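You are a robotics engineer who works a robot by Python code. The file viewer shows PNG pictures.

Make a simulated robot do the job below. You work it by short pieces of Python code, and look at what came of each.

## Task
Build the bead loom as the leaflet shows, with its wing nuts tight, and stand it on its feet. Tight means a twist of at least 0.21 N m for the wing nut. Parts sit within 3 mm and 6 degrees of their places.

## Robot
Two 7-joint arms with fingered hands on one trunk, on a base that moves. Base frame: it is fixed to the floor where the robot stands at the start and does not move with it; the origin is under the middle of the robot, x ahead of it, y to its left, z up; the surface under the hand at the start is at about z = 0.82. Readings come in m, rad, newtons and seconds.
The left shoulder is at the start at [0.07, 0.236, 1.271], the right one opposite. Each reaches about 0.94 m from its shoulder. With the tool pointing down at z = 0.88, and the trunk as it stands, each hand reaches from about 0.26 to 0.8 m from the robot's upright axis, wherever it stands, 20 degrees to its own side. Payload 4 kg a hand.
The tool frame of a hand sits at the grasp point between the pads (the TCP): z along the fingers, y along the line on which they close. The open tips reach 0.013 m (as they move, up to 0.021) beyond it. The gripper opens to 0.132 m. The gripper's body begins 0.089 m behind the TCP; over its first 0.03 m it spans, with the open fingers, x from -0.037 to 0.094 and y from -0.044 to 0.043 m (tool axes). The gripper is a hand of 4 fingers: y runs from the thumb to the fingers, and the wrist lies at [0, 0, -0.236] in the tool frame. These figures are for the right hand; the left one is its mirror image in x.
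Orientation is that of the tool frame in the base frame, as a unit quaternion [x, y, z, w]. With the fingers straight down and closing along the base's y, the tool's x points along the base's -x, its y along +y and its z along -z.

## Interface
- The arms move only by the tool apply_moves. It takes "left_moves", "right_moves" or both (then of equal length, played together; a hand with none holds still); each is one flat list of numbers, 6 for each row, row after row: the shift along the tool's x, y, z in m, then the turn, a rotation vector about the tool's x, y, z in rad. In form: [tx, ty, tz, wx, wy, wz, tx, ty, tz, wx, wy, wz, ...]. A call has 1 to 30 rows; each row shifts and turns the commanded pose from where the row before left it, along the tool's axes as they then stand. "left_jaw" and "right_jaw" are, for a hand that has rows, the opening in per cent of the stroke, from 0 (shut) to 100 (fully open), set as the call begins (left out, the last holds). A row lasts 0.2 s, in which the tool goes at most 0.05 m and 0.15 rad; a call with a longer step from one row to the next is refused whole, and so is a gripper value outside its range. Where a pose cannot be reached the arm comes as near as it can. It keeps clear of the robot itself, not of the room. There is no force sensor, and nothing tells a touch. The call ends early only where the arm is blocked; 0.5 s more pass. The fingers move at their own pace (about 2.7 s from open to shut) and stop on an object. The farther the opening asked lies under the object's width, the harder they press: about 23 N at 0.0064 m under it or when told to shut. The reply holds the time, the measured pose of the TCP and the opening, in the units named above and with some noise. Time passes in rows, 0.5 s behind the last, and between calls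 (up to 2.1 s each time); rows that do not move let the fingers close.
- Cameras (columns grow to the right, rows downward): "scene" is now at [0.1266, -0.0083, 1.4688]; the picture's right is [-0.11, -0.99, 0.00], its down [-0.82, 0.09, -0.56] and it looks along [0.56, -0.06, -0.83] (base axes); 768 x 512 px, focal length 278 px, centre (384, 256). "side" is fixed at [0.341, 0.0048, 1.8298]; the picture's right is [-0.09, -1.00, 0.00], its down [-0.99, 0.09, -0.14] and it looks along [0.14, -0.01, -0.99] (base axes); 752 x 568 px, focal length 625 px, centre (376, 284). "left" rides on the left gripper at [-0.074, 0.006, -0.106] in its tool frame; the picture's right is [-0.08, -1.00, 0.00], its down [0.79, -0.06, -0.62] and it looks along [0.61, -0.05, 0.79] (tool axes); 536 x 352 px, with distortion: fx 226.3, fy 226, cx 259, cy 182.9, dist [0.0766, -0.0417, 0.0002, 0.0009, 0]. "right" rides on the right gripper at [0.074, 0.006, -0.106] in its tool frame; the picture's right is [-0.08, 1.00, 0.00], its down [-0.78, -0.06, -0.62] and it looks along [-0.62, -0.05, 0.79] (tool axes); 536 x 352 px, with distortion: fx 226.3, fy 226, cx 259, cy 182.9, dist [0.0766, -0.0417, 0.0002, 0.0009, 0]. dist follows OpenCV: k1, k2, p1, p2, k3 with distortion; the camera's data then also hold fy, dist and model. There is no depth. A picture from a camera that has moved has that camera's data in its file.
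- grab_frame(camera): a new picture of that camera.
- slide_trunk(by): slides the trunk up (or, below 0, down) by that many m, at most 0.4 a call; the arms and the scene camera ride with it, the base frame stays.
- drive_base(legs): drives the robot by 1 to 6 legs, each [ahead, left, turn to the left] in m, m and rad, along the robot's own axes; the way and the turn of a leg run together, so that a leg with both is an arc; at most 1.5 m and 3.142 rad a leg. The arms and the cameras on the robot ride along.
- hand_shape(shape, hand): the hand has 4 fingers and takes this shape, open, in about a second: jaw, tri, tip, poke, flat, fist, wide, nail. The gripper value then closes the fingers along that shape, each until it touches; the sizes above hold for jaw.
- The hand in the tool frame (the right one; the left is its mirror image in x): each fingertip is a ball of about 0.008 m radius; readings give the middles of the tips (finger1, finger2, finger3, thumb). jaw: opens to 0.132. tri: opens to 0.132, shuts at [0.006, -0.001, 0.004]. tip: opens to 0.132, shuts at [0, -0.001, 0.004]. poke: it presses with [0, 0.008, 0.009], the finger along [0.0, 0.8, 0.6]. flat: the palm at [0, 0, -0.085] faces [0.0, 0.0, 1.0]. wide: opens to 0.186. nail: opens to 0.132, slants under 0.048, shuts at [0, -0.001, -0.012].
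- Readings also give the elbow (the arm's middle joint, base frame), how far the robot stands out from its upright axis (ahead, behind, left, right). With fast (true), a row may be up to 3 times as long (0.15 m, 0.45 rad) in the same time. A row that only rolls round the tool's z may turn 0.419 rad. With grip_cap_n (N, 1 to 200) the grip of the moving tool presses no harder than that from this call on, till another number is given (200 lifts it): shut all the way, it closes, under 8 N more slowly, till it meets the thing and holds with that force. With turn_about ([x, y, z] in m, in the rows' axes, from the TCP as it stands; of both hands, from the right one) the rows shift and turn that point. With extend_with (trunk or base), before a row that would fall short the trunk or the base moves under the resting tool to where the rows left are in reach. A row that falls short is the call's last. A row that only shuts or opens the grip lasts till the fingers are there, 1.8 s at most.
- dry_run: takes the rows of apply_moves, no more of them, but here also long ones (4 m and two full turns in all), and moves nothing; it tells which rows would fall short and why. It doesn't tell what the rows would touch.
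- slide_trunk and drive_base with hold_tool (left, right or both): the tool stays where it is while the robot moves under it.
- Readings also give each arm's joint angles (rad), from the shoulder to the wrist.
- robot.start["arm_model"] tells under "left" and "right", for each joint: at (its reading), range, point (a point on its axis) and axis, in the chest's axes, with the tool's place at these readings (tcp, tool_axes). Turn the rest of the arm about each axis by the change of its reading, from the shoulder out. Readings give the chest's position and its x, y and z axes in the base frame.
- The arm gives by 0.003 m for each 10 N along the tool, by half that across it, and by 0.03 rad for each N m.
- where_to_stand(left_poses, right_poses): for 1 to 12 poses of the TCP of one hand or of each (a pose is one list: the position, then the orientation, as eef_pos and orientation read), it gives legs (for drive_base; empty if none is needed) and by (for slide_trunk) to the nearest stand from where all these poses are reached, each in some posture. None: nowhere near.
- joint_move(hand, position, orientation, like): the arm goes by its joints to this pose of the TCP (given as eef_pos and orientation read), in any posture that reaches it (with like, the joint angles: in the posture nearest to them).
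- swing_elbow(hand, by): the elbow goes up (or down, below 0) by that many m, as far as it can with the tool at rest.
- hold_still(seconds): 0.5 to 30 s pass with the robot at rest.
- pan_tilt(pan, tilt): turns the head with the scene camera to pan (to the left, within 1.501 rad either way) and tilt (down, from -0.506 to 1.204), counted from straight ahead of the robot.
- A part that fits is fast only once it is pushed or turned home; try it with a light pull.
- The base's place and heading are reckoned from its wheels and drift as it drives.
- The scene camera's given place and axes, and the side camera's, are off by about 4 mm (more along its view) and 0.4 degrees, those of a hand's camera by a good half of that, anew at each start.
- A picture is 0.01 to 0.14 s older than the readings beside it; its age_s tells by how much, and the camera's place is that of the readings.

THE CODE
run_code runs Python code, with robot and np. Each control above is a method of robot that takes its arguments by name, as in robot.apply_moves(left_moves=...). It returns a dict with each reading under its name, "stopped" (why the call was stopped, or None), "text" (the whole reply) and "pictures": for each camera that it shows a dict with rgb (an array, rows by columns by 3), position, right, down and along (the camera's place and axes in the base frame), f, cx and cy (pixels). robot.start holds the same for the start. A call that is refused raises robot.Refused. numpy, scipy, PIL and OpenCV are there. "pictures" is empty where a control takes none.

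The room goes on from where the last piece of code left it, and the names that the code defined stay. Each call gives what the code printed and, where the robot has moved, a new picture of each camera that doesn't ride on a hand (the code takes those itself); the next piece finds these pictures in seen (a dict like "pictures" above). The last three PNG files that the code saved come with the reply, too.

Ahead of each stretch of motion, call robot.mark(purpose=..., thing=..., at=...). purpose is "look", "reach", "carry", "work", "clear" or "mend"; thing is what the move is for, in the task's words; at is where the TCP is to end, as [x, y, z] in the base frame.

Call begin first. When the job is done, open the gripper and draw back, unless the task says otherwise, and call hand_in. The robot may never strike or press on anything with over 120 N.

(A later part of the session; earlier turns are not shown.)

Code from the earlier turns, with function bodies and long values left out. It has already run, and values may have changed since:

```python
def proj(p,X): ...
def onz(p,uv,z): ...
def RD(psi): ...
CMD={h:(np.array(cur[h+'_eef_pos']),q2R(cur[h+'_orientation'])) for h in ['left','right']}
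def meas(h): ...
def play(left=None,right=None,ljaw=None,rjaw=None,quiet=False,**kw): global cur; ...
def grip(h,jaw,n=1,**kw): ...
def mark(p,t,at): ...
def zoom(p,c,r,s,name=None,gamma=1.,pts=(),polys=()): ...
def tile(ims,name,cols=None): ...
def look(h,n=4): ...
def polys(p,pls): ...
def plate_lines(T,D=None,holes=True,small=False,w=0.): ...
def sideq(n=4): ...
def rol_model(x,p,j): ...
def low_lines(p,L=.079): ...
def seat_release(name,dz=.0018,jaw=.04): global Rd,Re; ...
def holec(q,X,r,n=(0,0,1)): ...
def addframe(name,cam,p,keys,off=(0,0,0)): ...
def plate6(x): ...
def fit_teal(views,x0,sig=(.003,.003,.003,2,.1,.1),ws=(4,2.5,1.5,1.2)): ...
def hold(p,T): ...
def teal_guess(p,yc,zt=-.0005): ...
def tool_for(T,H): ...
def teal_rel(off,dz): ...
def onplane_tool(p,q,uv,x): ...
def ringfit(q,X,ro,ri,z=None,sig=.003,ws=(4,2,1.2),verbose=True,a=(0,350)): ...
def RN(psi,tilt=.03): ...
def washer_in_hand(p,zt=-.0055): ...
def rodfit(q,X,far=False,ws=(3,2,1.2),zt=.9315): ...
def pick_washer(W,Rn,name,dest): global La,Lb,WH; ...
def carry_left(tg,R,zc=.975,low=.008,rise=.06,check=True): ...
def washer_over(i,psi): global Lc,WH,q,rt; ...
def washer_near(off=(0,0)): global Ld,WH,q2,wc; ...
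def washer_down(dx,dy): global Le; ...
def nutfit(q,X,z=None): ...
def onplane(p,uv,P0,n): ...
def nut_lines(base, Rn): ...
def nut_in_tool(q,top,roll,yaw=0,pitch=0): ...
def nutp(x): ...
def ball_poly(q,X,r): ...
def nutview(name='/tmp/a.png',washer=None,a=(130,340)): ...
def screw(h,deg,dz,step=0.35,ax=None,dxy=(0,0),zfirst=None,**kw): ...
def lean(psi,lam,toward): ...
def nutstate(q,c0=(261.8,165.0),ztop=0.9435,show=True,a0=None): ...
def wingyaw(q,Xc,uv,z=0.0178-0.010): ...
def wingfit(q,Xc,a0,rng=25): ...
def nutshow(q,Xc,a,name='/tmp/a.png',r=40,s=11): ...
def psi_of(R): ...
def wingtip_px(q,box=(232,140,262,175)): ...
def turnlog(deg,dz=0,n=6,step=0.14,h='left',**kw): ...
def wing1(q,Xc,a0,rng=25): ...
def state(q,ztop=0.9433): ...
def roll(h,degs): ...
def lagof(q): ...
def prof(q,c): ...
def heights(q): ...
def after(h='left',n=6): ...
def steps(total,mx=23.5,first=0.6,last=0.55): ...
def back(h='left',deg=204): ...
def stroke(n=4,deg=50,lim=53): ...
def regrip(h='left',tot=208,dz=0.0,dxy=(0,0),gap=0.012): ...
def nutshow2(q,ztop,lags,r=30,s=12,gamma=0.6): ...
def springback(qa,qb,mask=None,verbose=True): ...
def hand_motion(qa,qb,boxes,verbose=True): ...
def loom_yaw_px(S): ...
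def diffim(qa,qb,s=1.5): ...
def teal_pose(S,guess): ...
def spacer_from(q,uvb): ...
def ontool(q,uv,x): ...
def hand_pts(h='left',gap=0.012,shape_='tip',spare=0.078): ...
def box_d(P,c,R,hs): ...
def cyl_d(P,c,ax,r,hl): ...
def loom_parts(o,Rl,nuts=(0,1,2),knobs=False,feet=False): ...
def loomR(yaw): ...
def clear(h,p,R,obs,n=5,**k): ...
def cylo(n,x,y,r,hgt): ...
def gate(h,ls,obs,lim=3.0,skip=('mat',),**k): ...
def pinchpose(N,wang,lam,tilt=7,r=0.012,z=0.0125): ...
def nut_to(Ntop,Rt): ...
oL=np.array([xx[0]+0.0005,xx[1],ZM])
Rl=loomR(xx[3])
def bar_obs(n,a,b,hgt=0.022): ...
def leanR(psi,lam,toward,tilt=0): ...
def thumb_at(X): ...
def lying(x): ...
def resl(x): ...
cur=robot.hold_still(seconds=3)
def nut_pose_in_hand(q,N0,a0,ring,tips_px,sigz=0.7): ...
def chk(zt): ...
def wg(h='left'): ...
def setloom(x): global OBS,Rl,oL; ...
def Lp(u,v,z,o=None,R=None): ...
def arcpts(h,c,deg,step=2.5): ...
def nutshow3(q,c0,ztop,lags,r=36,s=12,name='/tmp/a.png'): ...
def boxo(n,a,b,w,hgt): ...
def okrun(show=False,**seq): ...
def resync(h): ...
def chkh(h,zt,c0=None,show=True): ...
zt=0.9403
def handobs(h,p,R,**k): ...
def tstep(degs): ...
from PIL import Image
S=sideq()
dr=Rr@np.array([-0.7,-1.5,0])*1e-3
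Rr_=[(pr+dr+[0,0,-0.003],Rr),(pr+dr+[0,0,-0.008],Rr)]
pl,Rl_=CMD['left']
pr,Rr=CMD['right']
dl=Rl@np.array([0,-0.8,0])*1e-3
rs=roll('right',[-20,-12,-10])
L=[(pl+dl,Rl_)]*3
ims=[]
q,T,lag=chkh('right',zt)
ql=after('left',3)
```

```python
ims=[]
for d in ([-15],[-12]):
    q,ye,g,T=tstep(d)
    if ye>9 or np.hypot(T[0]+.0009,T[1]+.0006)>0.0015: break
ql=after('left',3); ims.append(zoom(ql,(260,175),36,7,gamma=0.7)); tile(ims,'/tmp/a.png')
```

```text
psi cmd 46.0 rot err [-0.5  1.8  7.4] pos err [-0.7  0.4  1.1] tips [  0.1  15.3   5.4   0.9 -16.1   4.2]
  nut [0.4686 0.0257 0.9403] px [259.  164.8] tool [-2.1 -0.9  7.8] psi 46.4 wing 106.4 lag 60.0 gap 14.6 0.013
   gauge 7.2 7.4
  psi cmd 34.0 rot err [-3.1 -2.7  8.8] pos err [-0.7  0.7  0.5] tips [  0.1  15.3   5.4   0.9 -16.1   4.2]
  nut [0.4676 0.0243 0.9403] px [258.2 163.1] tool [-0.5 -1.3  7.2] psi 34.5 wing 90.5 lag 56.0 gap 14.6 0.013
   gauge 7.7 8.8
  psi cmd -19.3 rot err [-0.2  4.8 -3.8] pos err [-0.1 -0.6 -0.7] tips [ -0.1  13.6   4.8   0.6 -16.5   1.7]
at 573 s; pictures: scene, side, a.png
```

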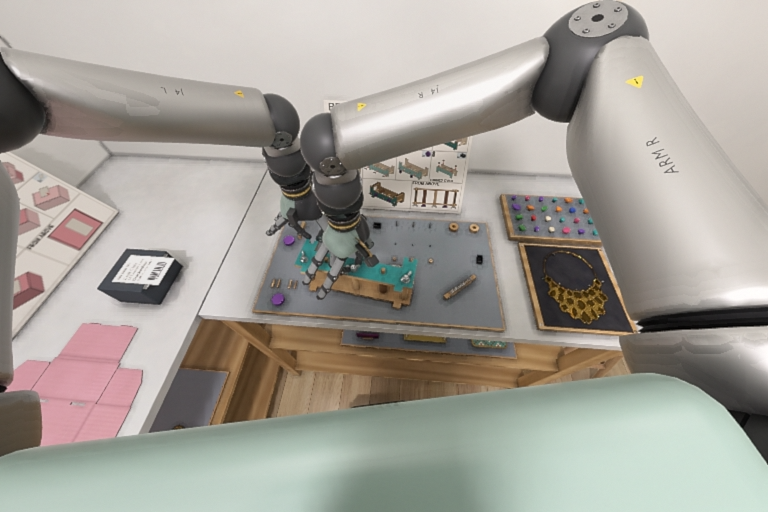

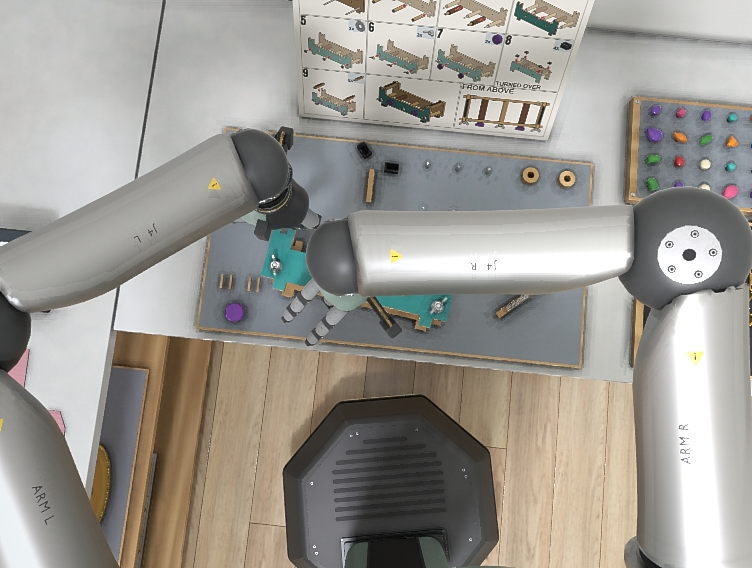

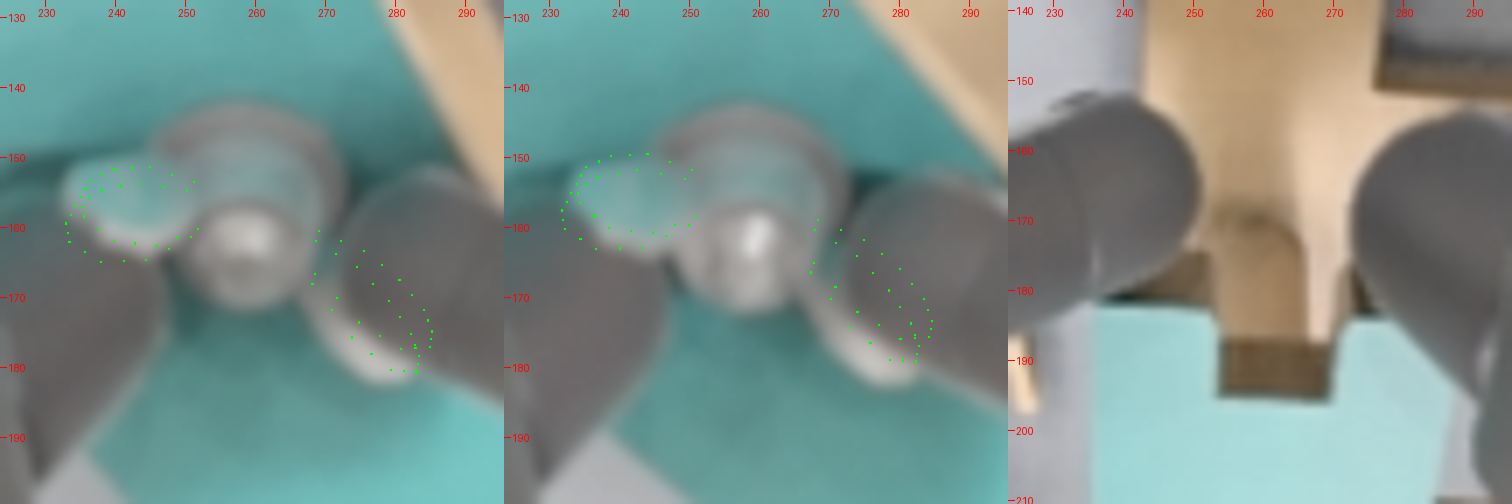

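```python
ims=[]
q,ye,g,T=tstep([-9])
ql=after('left',3); ims.append(zoom(ql,(260,175),36,7,gamma=0.7)); tile(ims,'/tmp/a.png')
```

```text
psi cmd 25.0 rot err [2.3 0.9 7.6] pos err [-0.6  0.2  0.4] tips [  0.1  15.3   5.4   0.9 -16.1   4.2]
  nut [0.4677 0.0243 0.9403] px [258.9 163.7] tool [-0.9 -0.9  7.1] psi 25.4 wing 82.9 lag 57.5 gap 14.6 0.013
   gauge 7.5 7.6
  psi cmd -19.3 rot err [ 0.2  4.6 -3.8] pos err [-0.  -0.7 -0.7] tips [ -0.1  13.6   4.8   0.6 -16.5   1.7]
at 573 s; pictures: scene, side, a.png
```

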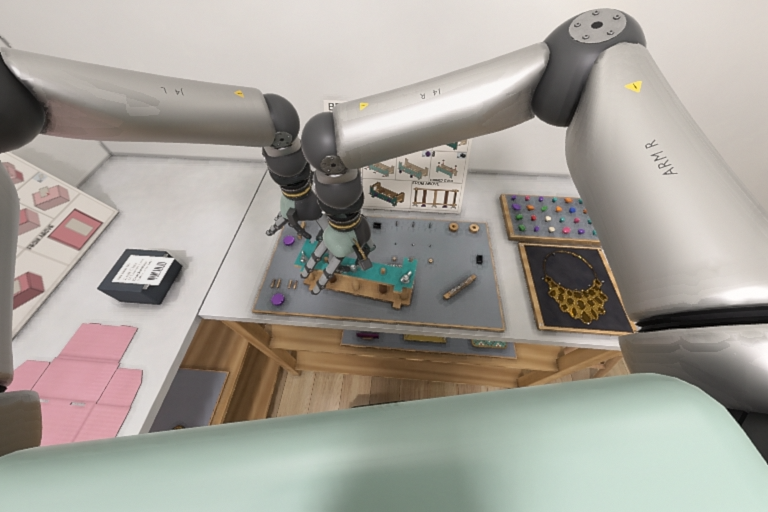

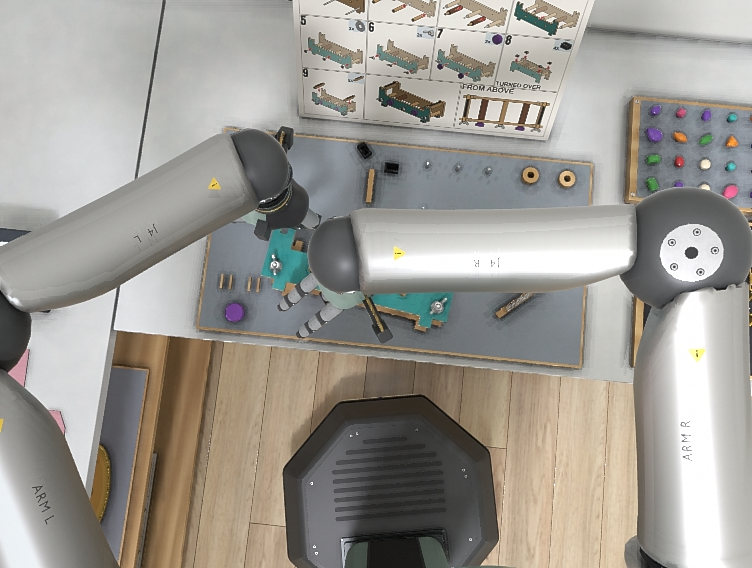

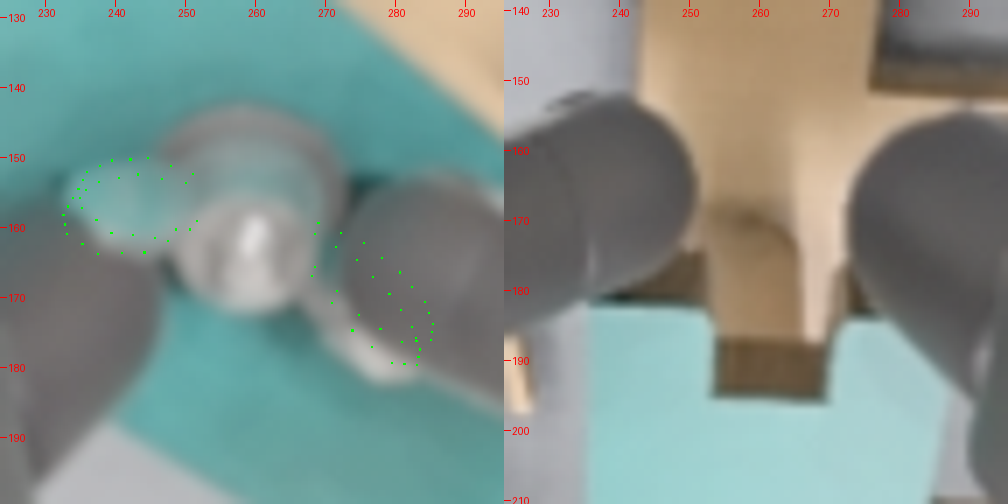

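```python
ims=[]
ho=handobs('left',*CMD['left'],gap=0.012)
for ps in (18,11,4,-3): print(ps,clear('right',CMD['right'][0],RD(ps),[ho],1,gap=0.013))
for d in ([-7],[-7]):
    q,ye,g,T=tstep(d)
    Xc,T,c=nutstate(q,(259.2,163.6),zt,show=False); lag=wing1(q,Xc,psi_of(q['tool'][1])+56,30)-psi_of(q['tool'][1])
    if ye>10.5 or lag>61.5 or np.hypot(T[0]+.0009,T[1]+.0008)>0.0015: break
ql=after('left',3); ims.append(zoom(ql,(260,175),36,7,gamma=0.7)); tile(ims,'/tmp/a.png')
```

```text
18 [(np.float64(31.9), 'left hand', [-60.0, 12.0, -150.0])]
11 [(np.float64(34.8), 'left hand', [-33.0, 40.0, -93.0])]
4 [(np.float64(32.1), 'left hand', [-23.0, 45.0, -65.0])]
-3 [(np.float64(28.2), 'left hand', [-23.0, 51.0, -59.0])]
  psi cmd 18.0 rot err [ 2.6  3.7 10.5] pos err [-0.6  1.3  0.3] tips [  0.1  15.3   5.4   0.9 -16.1   4.2]
  nut [0.4674 0.0253 0.9403] px [259.2 163.5] tool [-0.6 -0.7  7. ] psi 18.6 wing 76.1 lag 57.5 gap 14.6 0.013
   gauge 11.2 10.5
  psi cmd 11.0 rot err [ 2.7  1.9 13.7] pos err [-1.2  1.4  0.1] tips [  0.1  15.3   5.4   0.9 -16.1   4.2]
  nut [0.4666 0.0252 0.9403] px [258.9 163.5] tool [-0.5 -0.9  6.8] psi 11.8 wing 73.3 lag 61.5 gap 14.6 0.0131
   gauge 14.3 13.7
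  psi cmd -19.3 rot err [-0.2  4.4 -3.4] pos err [ 0.2 -0.7 -0.6] tips [ -0.1  13.6   4.8   0.6 -16.5   1.7]
at 575 s; pictures: scene, side, a.png
```

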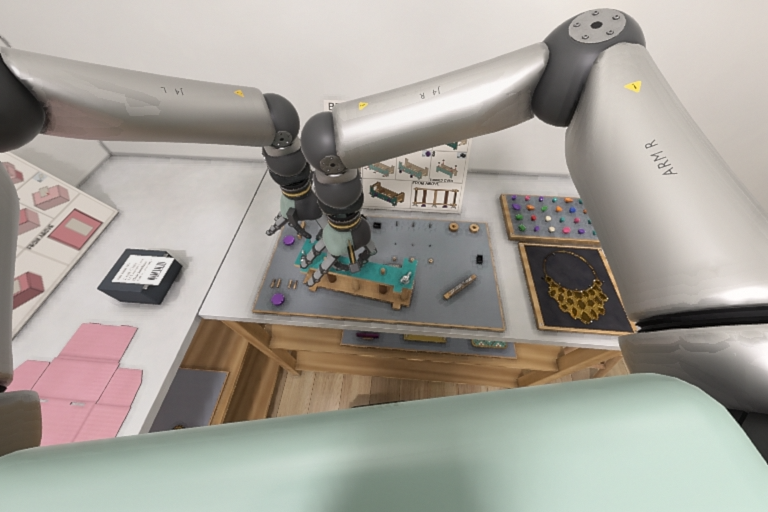

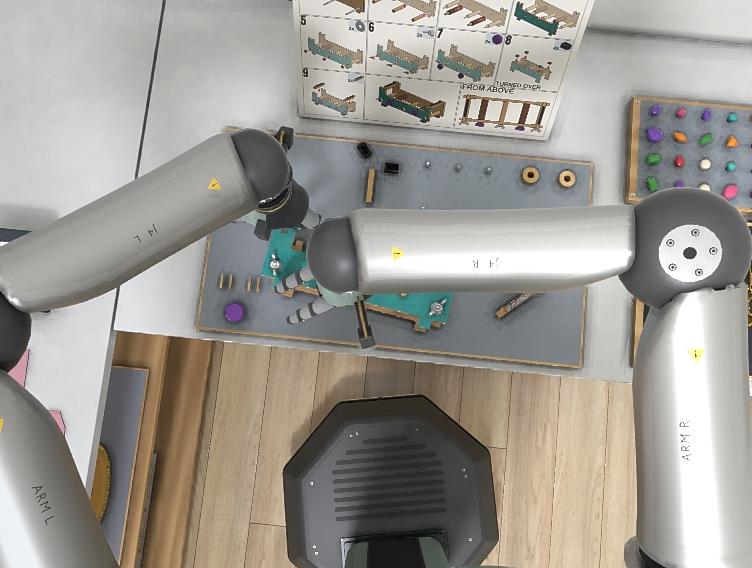

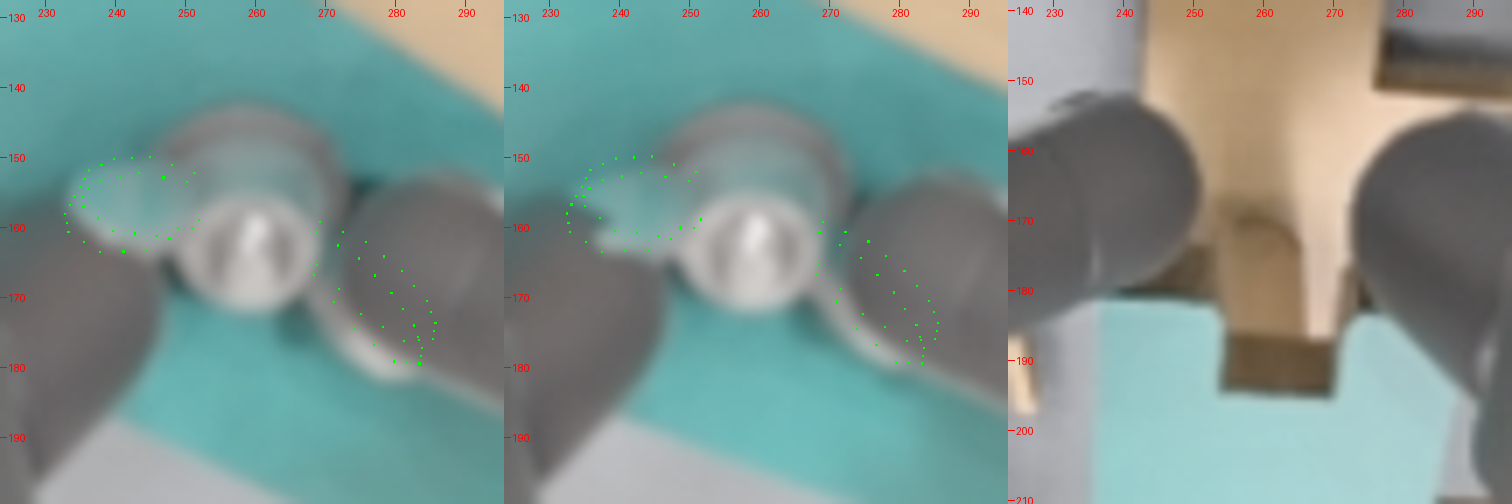

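```python
S=sideq(); 
xx=fit_teal([S,ql,q],np.array([0.4665,0.025,0.9306,-19.3,0,0]),sig=(.003,.003,.0005,2,.02,.02)); print(xx); setloom(xx)
print(cur['left_fingertips'],cur['right_fingertips'])
cN=Lp(-122,0,zt); print(cN)
ims=[zoom(S,proj(S,cN),24,10,polys=polys(S,plate_lines(plate6(xx),small=True))),zoom(ql,proj(ql,cN),40,6,polys=polys(ql,plate_lines(plate6(xx),small=True)))]
tile(ims,'/tmp/a.png')
```

```text
efit [  0.4651   0.0245   0.9305 -19.744    0.0171  -0.0024] sd [ 0.03  0.04  0.05 21.14  1.37  0.51] rms px 0.36
[  0.4651   0.0245   0.9305 -19.744    0.0171  -0.0024]
[[-0.0229, 0.102, -0.012], [-0.0001, 0.0136, 0.0048], [0.0231, 0.1023, -0.0117], [0.0006, -0.0165, 0.0017]] [[0.0222, 0.0979, -0.008], [0.0001, 0.0153, 0.0054], [-0.0227, 0.1034, -0.0125], [0.0009, -0.0161, 0.0042]]
[0.5063 0.1394 0.9403]
at 575 s; pictures: a.png
```

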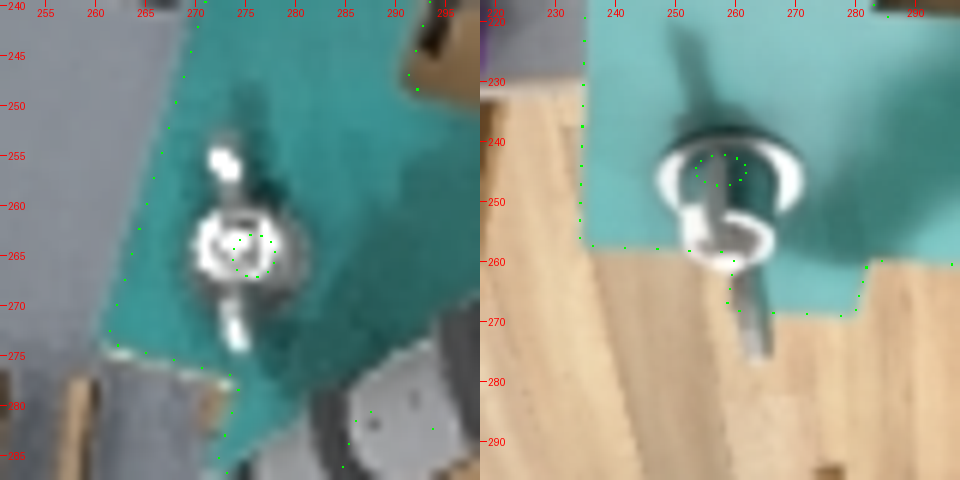

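```python
a=onz(S,(272.7,255.7),0.948); b=onz(S,(274.0,272.5),0.948); print(np.degrees(np.arctan2(*(a-b)[[1,0]])),(a+b)/2)
a=onz(ql,(253.5,254.5),0.949); b=onz(ql,(264,275),0.949); print(np.degrees(np.arctan2(*(a-b)[[1,0]])),(a+b)/2)
yaw=xx[3]
LP=loom_parts(oL,Rl)
# right-hand stop
for ps in (11,20,30):
  for u in (55,62,70):
    R=RD(ps)
    for v in np.arange(-50,-20,0.25):
        c=clear('right',Lp(u,v,0.929),R,LP,1,gap=0.013,spare=0.1)[0]
        if c[0]<=0: break
    print(ps,u,v,clear('right',Lp(u,v,0.929),R,[o for o in LP],3,gap=0.013,spare=0.1))
for ps in (147,120,90,60,40):
    print(ps,clear('left',Lp(-122,0,0.947),RD(ps),[o for o in LP if o[0] not in('nut0','rod0')],2,gap=0.013,spare=0.1))
```

```text
0.7974065083097417 [0.5049 0.1404 0.948 ]
1.1715443453397585 [0.5095 0.1376 0.949 ]
11 55 -37.75 [(np.float64(0.0), 'teal', [-0.0, -22.0, -7.0]), (np.float64(11.7), 'nut2', [-0.0, -44.0, -38.0]), (np.float64(16.4), 'teal tab', [-0.0, -27.0, -17.0])]
11 62 -37.75 [(np.float64(0.0), 'teal', [-0.0, -22.0, -7.0]), (np.float64(7.1), 'nut2', [-0.0, -41.0, -34.0]), (np.float64(10.3), 'teal tab', [-0.0, -25.0, -13.0])]
11 70 -37.75 [(np.float64(0.0), 'teal', [-0.0, -22.0, -7.0]), (np.float64(2.4), 'nut2', [-0.0, -37.0, -30.0]), (np.float64(3.4), 'teal tab', [-0.0, -23.0, -10.0])]
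20 55 -40.5 [(np.float64(0.0), 'teal', [-0.0, -22.0, -7.0]), (np.float64(13.4), 'nut2', [-0.0, -44.0, -38.0]), (np.float64(15.9), 'pin', [-0.0, -30.0, -21.0])]
20 62 -40.5 [(np.float64(0.0), 'teal', [-0.0, -22.0, -7.0]), (np.float64(8.5), 'nut2', [-0.0, -41.0, -34.0]), (np.float64(12.3), 'teal tab', [-0.0, -25.0, -13.0])]
20 70 -40.5 [(np.float64(0.0), 'teal', [-0.0, -22.0, -7.0]), (np.float64(3.5), 'nut2', [-0.0, -37.0, -30.0]), (np.float64(5.2), 'teal tab', [-0.0, -23.0, -10.0])]
30 55 -43.0 [(np.float64(-0.1), 'teal', [-0.0, -22.0, -7.0]), (np.float64(13.6), 'pin', [-0.0, -34.0, -25.0]), (np.float64(16.8), 'nut2', [-0.0, -44.0, -38.0])]
30 62 -43.0 [(np.float64(-0.1), 'teal', [-0.0, -22.0, -7.0]), (np.float64(11.4), 'nut2', [-0.0, -41.0, -34.0]), (np.float64(15.0), 'teal tab', [-0.0, -25.0, -13.0])]
30 70 -43.0 [(np.float64(-0.1), 'teal', [-0.0, -22.0, -7.0]), (np.float64(5.8), 'nut2', [-0.0, -41.0, -34.0]), (np.float64(7.6), 'teal tab', [-0.0, -23.0, -10.0])]
147 [(np.float64(-0.3), 'nut1', [23.0, 100.0, -10.0]), (np.float64(2.9), 'teal', [0.0, 13.0, 5.0])]
120 [(np.float64(2.9), 'teal', [0.0, 13.0, 5.0]), (np.float64(6.4), 'teal tab', [0.0, 13.0, 5.0])]
90 [(np.float64(2.9), 'teal', [0.0, 13.0, 5.0]), (np.float64(4.2), 'teal tab', [0.0, 13.0, 5.0])]
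60 [(np.float64(2.9), 'teal', [0.0, 13.0, 5.0]), (np.float64(5.1), 'teal tab', [0.0, 13.0, 5.0])]
40 [(np.float64(2.9), 'teal', [0.0, 13.0, 5.0]), (np.float64(8.0), 'teal tab', [0.0, 13.0, 5.0])]
at 575 s; pictures: none, as the robot has not moved
```

```python
pl,Rl0=CMD['left']; pr,Rr=CMD['right']
cN=np.array([0.5061,0.1398,0.9403])
def vpath(pts):  # (pos,psi) vertical-hand rows
    return [(np.array(p,float),RD(ps)) for p,ps in pts]
print(np.abs(RD(psi_of(Rr))-Rr).max(),np.abs(RD(psi_of(Rl0))-Rl0).max())
stop0=Lp(55,-45,0.9285)
Rs=vpath([(pr+[0,0,0.001],21),(pr+[0,0,0.012],21),(Lp(6,-5,0.966),21),(Lp(25,-22,0.966),21),(Lp(46,-40,0.96),20),(Lp(55,-46,0.945),20),(Lp(55,-46,0.933),20),(stop0,20)])
hv=cN+np.array([0,0,0.0160])-RD(139)@np.array([0,-0.0013,0])-np.array([-0.0003,0.0007,0]); print(hv)
bk=Rl@np.array([0,0.003,0])
Ls=[(pl+bk*0.3,-19.3),(pl+bk+[0,0,0.008],-19.3),(pl+bk+[0,0,0.026],-19.3)]
p0=pl+bk+[0,0,0.036]; p1=hv+[0,0,0.01]
for i,s in enumerate((0.0,0.1,0.27,0.46,0.65,0.82,0.94,1.0)):
    Ls.append((p0*(1-s)+p1*s,-19.3+158.3*[0.06,0.2,0.34,0.48,0.62,0.76,0.9,1][i]))
Ls+= [(hv+[0,0,0.003],139),(hv,139)]
Ls=vpath(Ls)
Rs2=Rs+[Rs[-1]]*(len(Ls)-len(Rs))
gate('right',Rs[2:],LP,2,gap=0.013,spare=0.1); gate('left',Ls[1:],[o for o in LP if o[0] not in('nut0','teal post')],1,gap=0.024,spare=0.1)
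print([clear('left',*Ls[i],[handobs('right',*Rs2[i],gap=0.013,spare=0.1)],1,gap=0.024,spare=0.1)[0][0] for i in range(len(Ls))])
print(okrun(True,left=Ls,right=Rs2))
```

```text
5.551115123125783e-16 5.551115123125783e-17
[0.5055 0.1381 0.9563]
rows 6 worst (np.float64(-6.6), 'nut1', [-0.0, 13.0, 5.0])
Traceback (most recent call last):
  File "code260", line 17, in <module>
    gate('right',Rs[2:],LP,2,gap=0.013,spare=0.1); gate('left',Ls[1:],[o for o in LP if o[0] not in('nut0','teal post')],1,gap=0.024,spare=0.1)
    ~~~~^^^^^^^^^^^^^^^^^^^^^^^^^^^^^^^^^^^^^^^^^
  File "code144", line 12, in gate
    assert worst[0]>=lim, 'path not clear'
           ^^^^^^^^^^^^^
AssertionError: path not clear
at 575 s; pictures: none, as the robot has not moved
```

```python
for i,(p,R) in enumerate(Rs): print('R',i,clear('right',p,R,LP,1,gap=0.013,spare=0.1))
for i,(p,R) in enumerate(Ls): print('L',i,clear('left',p,R,LP,1,gap=0.024,spare=0.1),clear('left',p,R,[handobs('right',*Rs2[i],gap=0.013,spare=0.1)],1,gap=0.024,spare=0.1)[0][0])
print(okrun(True,left=Ls,right=Rs2))
```

```text
R 0 [(np.float64(-11.5), 'nut1', [-0.0, 13.0, 5.0])]
R 1 [(np.float64(-4.1), 'nut1', [-0.0, 13.0, 5.0])]
R 2 [(np.float64(2.9), 'nut1', [-0.0, 13.0, 5.0])]
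R 3 [(np.float64(12.9), 'nut1', [-0.0, 13.0, 5.0])]
R 4 [(np.float64(19.4), 'teal', [-0.0, -16.0, 3.0])]
R 5 [(np.float64(11.7), 'teal', [-0.0, -16.0, 3.0])]
R 6 [(np.float64(6.7), 'teal', [-0.0, -20.0, -3.0])]
R 7 [(np.float64(4.0), 'teal', [-0.0, -22.0, -7.0])]
L 0 [(np.float64(0.4), 'teal post', [0.0, -22.0, 3.0])] 31.1
L 1 [(np.float64(3.1), 'teal post', [0.0, -22.0, 3.0])] 31.8
L 2 [(np.float64(15.6), 'teal post', [0.0, 19.0, 5.0])] 36.7
L 3 [(np.float64(23.7), 'teal post', [0.0, 19.0, 5.0])] 57.7
L 4 [(np.float64(22.4), 'teal post', [0.0, 19.0, 5.0])] 77.2
L 5 [(np.float64(17.0), 'nut0', [0.0, 19.0, 5.0])] 76.0
L 6 [(np.float64(4.0), 'nut0', [0.0, 19.0, 5.0])] 70.7
L 7 [(np.float64(3.3), 'nut0', [0.0, 19.0, 5.0])] 44.1
L 8 [(np.float64(3.3), 'nut0', [0.0, 19.0, 5.0])] 16.5
L 9 [(np.float64(3.5), 'nut0', [0.0, 19.0, 5.0])] 15.5
L 10 [(np.float64(4.2), 'nut0', [0.0, 19.0, 5.0])] 6.5
L 11 [(np.float64(-1.8), 'nut0', [0.0, 19.0, 5.0])] 6.5
L 12 [(np.float64(-3.7), 'nut0', [0.0, -22.0, 3.0])] 6.8
every row is in reach
left fingertips at the last pose, as now bent (base frame): [[0.421, 0.076, 0.967], [0.496, 0.128, 0.95], [0.456, 0.046, 0.967], [0.516, 0.15, 0.952]]
right fingertips at the last pose, as now bent (base frame): [[0.348, 0.072, 0.936], [0.398, 0.002, 0.923], [0.389, 0.093, 0.941], [0.409, -0.027, 0.925]]
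True
at 575 s; pictures: scene, side
```

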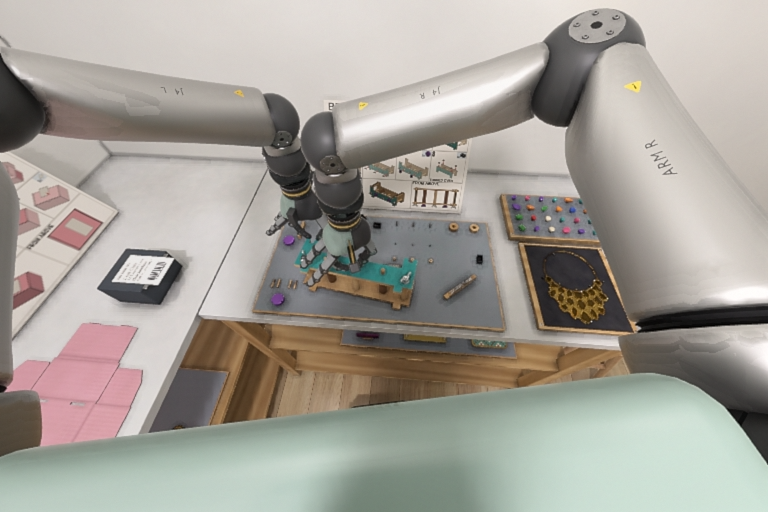

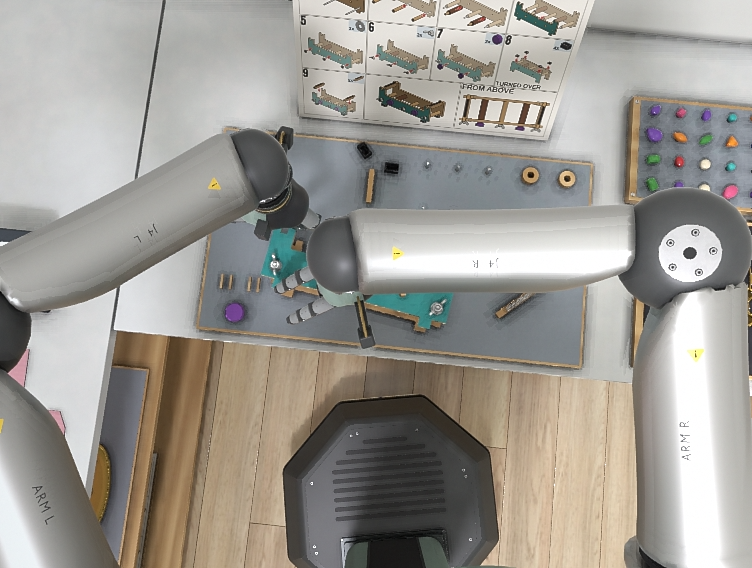

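```python
R=RD(42)
for v in np.arange(-55,-20,0.25):
    c=clear('right',Lp(57,v,0.929),R,LP,1,gap=0.013,spare=0.1)[0]
    if c[0]<=0: break
print(v,clear('right',Lp(57,v,0.929),R,LP,3,gap=0.013,spare=0.1)); vst=v
stop0=Lp(57,v-4,0.9285)
Rs=vpath([(pr+[0,0,0.001],21),(pr+[0,0,0.013],26),(Lp(4,-3,0.969),32),(Lp(25,-24,0.969),38),(Lp(48,-44,0.961),42),(Lp(57,v-5,0.945),42),(Lp(57,v-5,0.933),42),(stop0,42)])
Ls=[(pl+bk*0.3,-19.3),(pl+bk+[0,0,0.008],-19.3),(pl+bk+[0,0,0.026],-19.3)]
p0=pl+bk+[0,0,0.040]; p1=hv+[0,0,0.013]
for i,s in enumerate((0.0,0.1,0.27,0.46,0.65,0.82,0.94,1.0)):
    Ls.append((p0*(1-s)+p1*s,-19.3+158.3*[0.06,0.2,0.34,0.48,0.62,0.76,0.9,1][i]))
Ls+= [(hv+[0,0,0.004],139),(hv,139)]
Ls=vpath(Ls); Rs2=Rs+[Rs[-1]]*(len(Ls)-len(Rs))
cr=[clear('right',p,R,LP,1,gap=0.013,spare=0.1)[0][0] for p,R in Rs[2:]]
hh=[clear('left',p,R,[handobs('right',*Rs2[i],gap=0.013,spare=0.1)],1,gap=0.024,spare=0.1)[0][0] for i,(p,R) in enumerate(Ls)]
print(cr,hh); assert min(cr)>2.5 and min(hh)>15
assert okrun(False,left=Ls,right=Rs2)
mark('reach','left wing nut',hv)
play(left=Ls,right=Rs2,ljaw=0.024)
ql=after('left',4); q=after('right',4)
c0=proj(ql,cN); Xc,T,c=nutstate(ql,c0,zt)
tile([nutshow3(ql,c0,zt,[181-139],s=7,name=None),zoom(q,(255,165),42,6,gamma=0.7,polys=polys(q,plate_lines(plate6(xx),small=True)))],'/tmp/a.png')
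```

```text
-45.5 [(np.float64(-0.1), 'teal', [-0.0, -22.0, -7.0]), (np.float64(11.5), 'pin', [-0.0, -34.0, -25.0]), (np.float64(18.1), 'roller', [-0.0, -22.0, -7.0])]
[np.float64(5.9), np.float64(15.8), np.float64(20.3), np.float64(12.1), np.float64(6.2), np.float64(3.1)] [np.float64(31.1), np.float64(30.0), np.float64(30.9), np.float64(60.2), np.float64(78.9), np.float64(79.7), np.float64(73.3), np.float64(71.8), np.float64(47.0), np.float64(43.7), np.float64(36.9), np.float64(38.8), np.float64(40.0)]
Traceback (most recent call last):
  File "code262", line 19, in <module>
    play(left=Ls,right=Rs2,ljaw=0.024)
    ~~~~^^^^^^^^^^^^^^^^^^^^^^^^^^^^^^
  File "code6", line 48, in play
    r=robot.apply_moves(**a); cur=r
Refused: row 4 steps farther than a row can; nothing moved
at 575 s; pictures: scene, side
```

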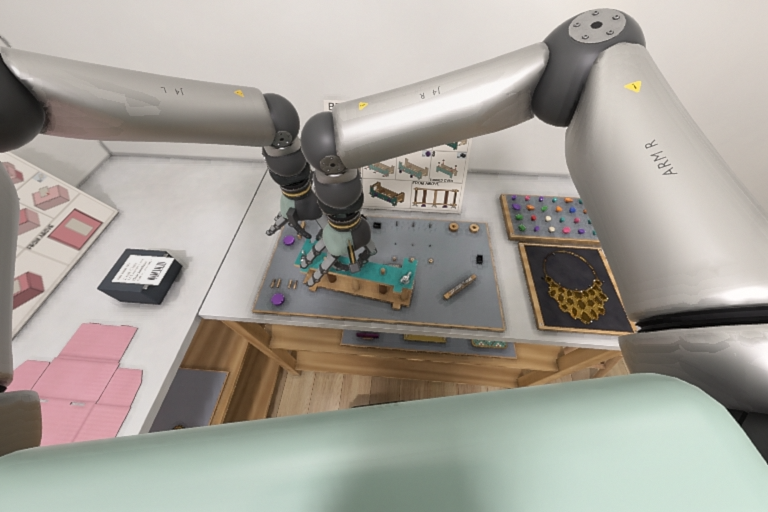

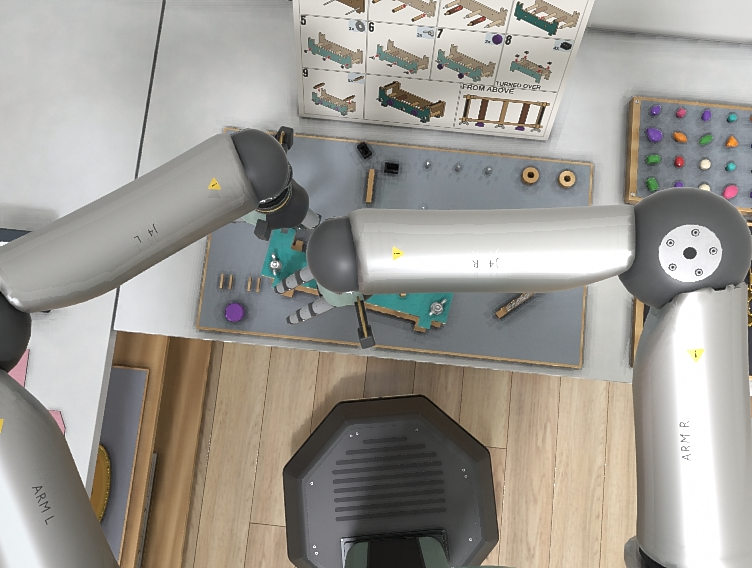

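```python
play(left=Ls,right=Rs2,ljaw=0.024,fast=True)
ql=after('left',4); q=after('right',4)
c0=proj(ql,cN); Xc,T,c=nutstate(ql,c0,zt)
tile([nutshow3(ql,c0,zt,[181-139],s=7,name=None),zoom(q,(255,165),42,6,gamma=0.7,polys=polys(q,plate_lines(plate6(xx),small=True)))],'/tmp/a.png')
```

```text
left t=578.0 pos [0.5049 0.1398 0.9547] err mm [-0.6  1.7 -1.6] rot mrad [-1.6  7.   0.6] open 0.024 q [1.883, 0.504, -2.005, 1.855, -1.229, 0.185, 0.606]
right t=578.0 pos [ 0.3975 -0.0117  0.9282] err mm [-1.8  0.7 -0.3] rot mrad [0.  0.  0.9] open 0.0124 q [1.836, 0.194, -1.948, 2.037, -1.169, 0.086, 1.08]
  psi cmd -221.0 rot err [-1.1  5.7 -1.6] pos err [-0.3  0.8 -1.1] tips [ -0.6  19.3   4.3  -0.4 -22.    2.7]
  psi cmd 42.0 rot err [-1.1 -0.2 -1.3] pos err [-1.3  0.6  0. ] tips [  0.1  15.3   5.4   0.9 -16.1   4.2]
ring px [263.77 156.53] r 9.25 world [0.5066 0.1407 0.9403] tool mm [-0.08 -2.39 14.88] | hand rot err mrad [-1.1  5.7 -1.6] pos err [-0.3  0.8 -1.1] tips [ -0.6  19.3   4.3  -0.4 -22.    2.7]
at 578 s; pictures: scene, side, a.png
```

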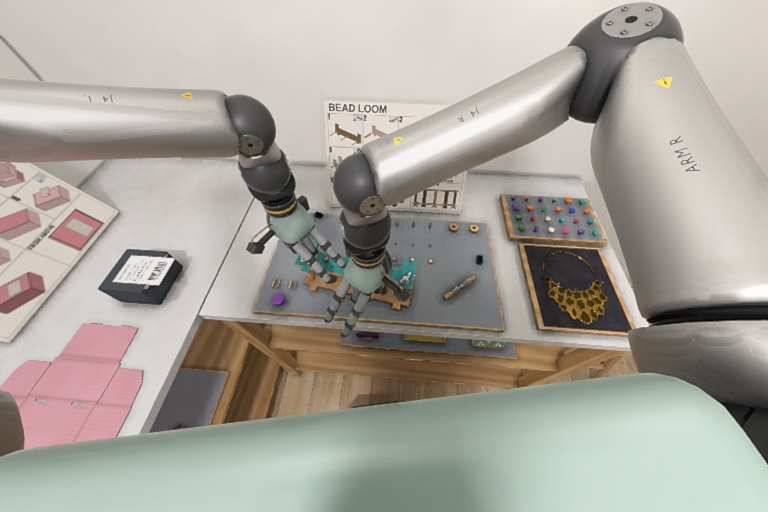

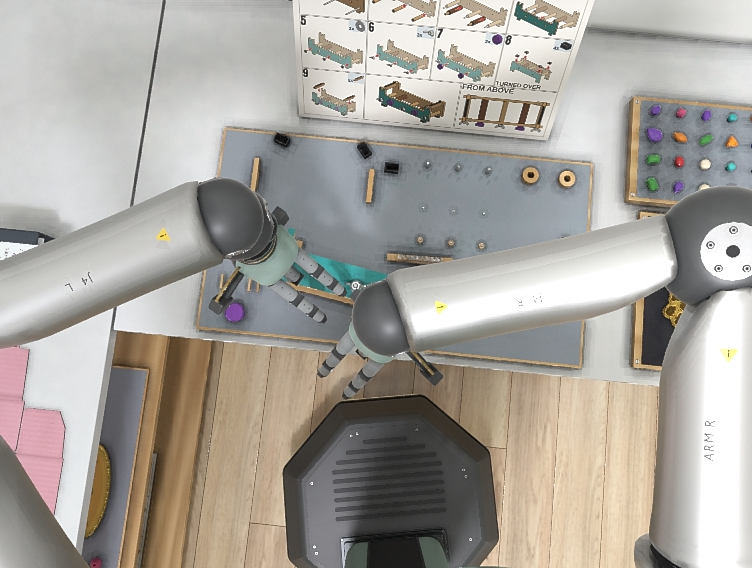

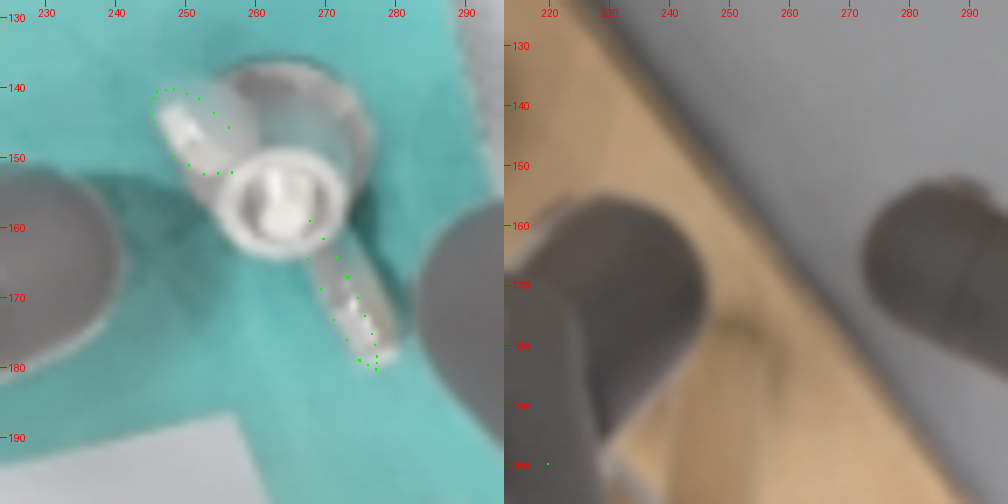

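```python
im=zoom(q,(240,190),(130,110),4,'/tmp/a.png',gamma=0.7,polys=polys(q,plate_lines(plate6(xx),small=True)))
xx2=fit_teal([sideq(),ql,q],xx,sig=(.003,.003,.0005,2,.02,.02))
print(clear('right',*q['tool'],LP,2,gap=0.013,spare=0.1))
```

```text
efit [  0.4641   0.0255   0.9325 -19.8545  -0.0077  -0.0078] sd [ 0.05  0.04  0.07 25.35  1.25  0.52] rms px 0.39
[(np.float64(4.4), 'teal', [-0.0, -23.0, -10.0]), (np.float64(15.7), 'pin', [-0.0, -37.0, -30.0])]
at 578 s; pictures: a.png
```

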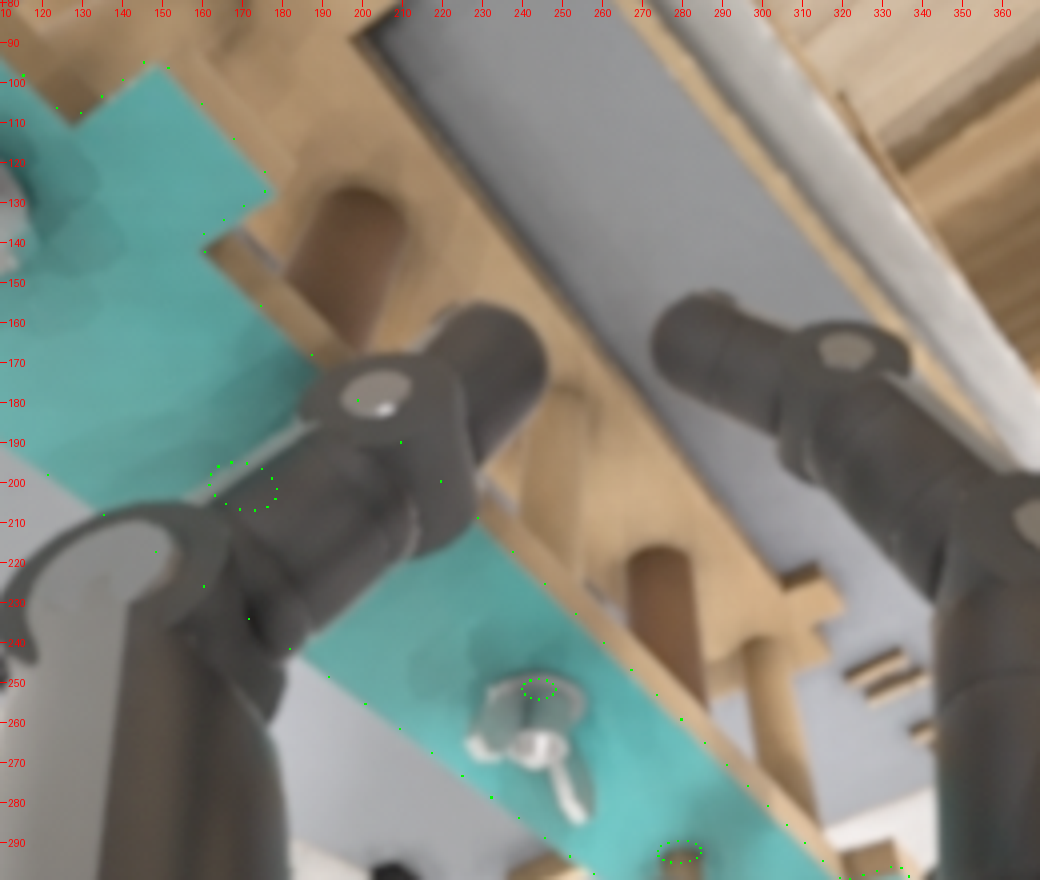

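```python
pl,Rl0=CMD['left']; pr,Rr=CMD['right']
dr=Rl@np.array([0,0.0055,0]); dl=Rl0@np.array([0,-0.0011,0])
L=[(pl+dl+[0,0,-0.003],RD(141)),(pl+dl+[0,0,-0.0078],RD(143))]; Rr_=[(pr+dr*.6,Rr),(pr+dr,Rr)]
print(clear('left',*L[-1],[o for o in LP if o[0]=='nut1'],1,gap=0.013,spare=0.1))
assert okrun(False,left=L,right=Rr_)
mark('reach','left wing nut',L[-1][0])
play(left=L,right=Rr_,ljaw=0.014)
ql=after('left',4); q=after('right',4)
Xc,T,c=nutstate(ql,(262,164),zt); print(wg('left'))
tile([nutshow3(ql,c,zt,[181-143],s=7,name=None),zoom(q,(215,180),42,6,gamma=0.7,polys=polys(q,plate_lines(plate6(xx),small=True)))],'/tmp/a.png')
```

```text
[(np.float64(1.7), 'nut1', [23.0, 100.0, -10.0])]
left t=578.9 pos [0.5061 0.1389 0.948 ] err mm [-0.2 -0.  -0.5] rot mrad [-0.6 -1.9 -3.4] open 0.0151 q [1.864, 0.508, -2.002, 1.85, -1.225, 0.166, 0.668]
right t=578.9 pos [ 0.4045 -0.0133  0.9286] err mm [0.  0.9 0.1] rot mrad [0.  0.  0.9] open 0.0124 q [1.836, 0.199, -1.951, 2.021, -1.169, 0.091, 1.059]
  psi cmd -217.0 rot err [-2.3 -1.   0. ] pos err [-0.2  0.6 -0.7] tips [  0.1   9.4   2.6  -0.2 -14.5   2.2]
  psi cmd 42.0 rot err [-1.7 -1.3 -0.7] pos err [-0.2  0.5  0.6] tips [  0.1  15.3   5.4   0.9 -16.1   4.2]
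ring px [260.92 164.35] r 9.37 world [0.5073 0.1395 0.9403] tool mm [ 0.97 -0.66  7.46] | hand rot err mrad [-2.3 -1.   0. ] pos err [-0.2  0.6 -0.7] tips [  0.1   9.4   2.6  -0.2 -14.5   2.2]
-3.4
at 579 s; pictures: scene, side, a.png
```

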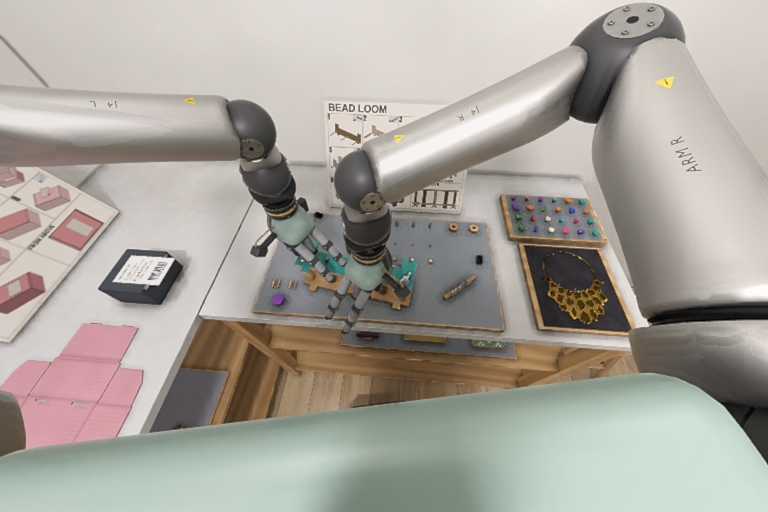

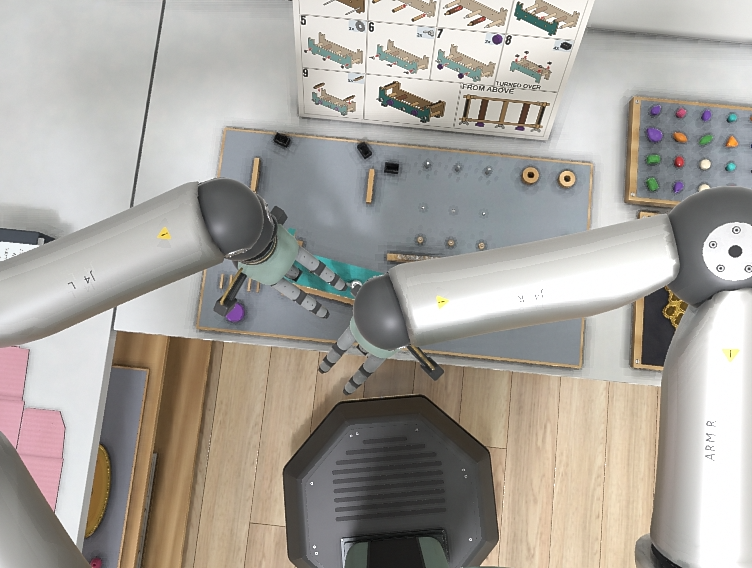

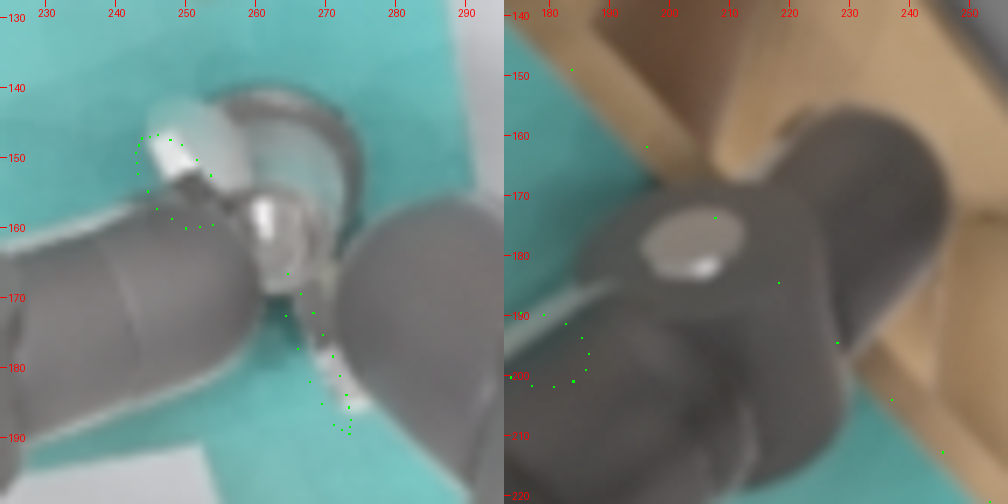

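```python
mark('work','left wing nut',CMD['left'][0])
pl,Rl0=CMD['left']
play(left=[(pl,RD(147))],ljaw=0.019,quiet=True)
ql=after('left',4); q=after('right',4)
Xc,T,c=nutstate(ql,(262,164),zt); print(wg('left'),cur['left_opening'])
xx2=fit_teal([sideq(),ql,q],xx,sig=(.003,.003,.0003,2,.005,.005))
tile([nutshow3(ql,c,zt,[181-147],s=7,name=None),zoom(q,(200,160),63,4,gamma=0.7,polys=polys(q,plate_lines(plate6(xx2),small=True)))],'/tmp/a.png')
```

```text
psi cmd -213.0 rot err [-3.8 -0.8 -4.4] pos err [-0.4  0.9 -1.7] tips [ -0.5  17.1   5.5   0.1 -18.8   3.3]
  psi cmd 42.0 rot err [-2.5 -1.6 -0.7] pos err [-0.1  0.2  0.7] tips [  0.1  15.3   5.4   0.9 -16.1   4.2]
ring px [263.14 163.35] r 9.39 world [0.5065 0.1417 0.9403] tool mm [-0.51 -1.85  6.45] | hand rot err mrad [-3.8 -0.8 -4.4] pos err [-0.4  0.9 -1.7] tips [ -0.5  17.1   5.5   0.1 -18.8   3.3]
-4.3 0.0192
efit [  0.4642   0.0251   0.9325 -19.6156  -0.0066  -0.0099] sd [ 0.05  0.04  0.08 24.96  1.48  0.56] rms px 0.40
at 579 s; pictures: scene, side, a.png
```

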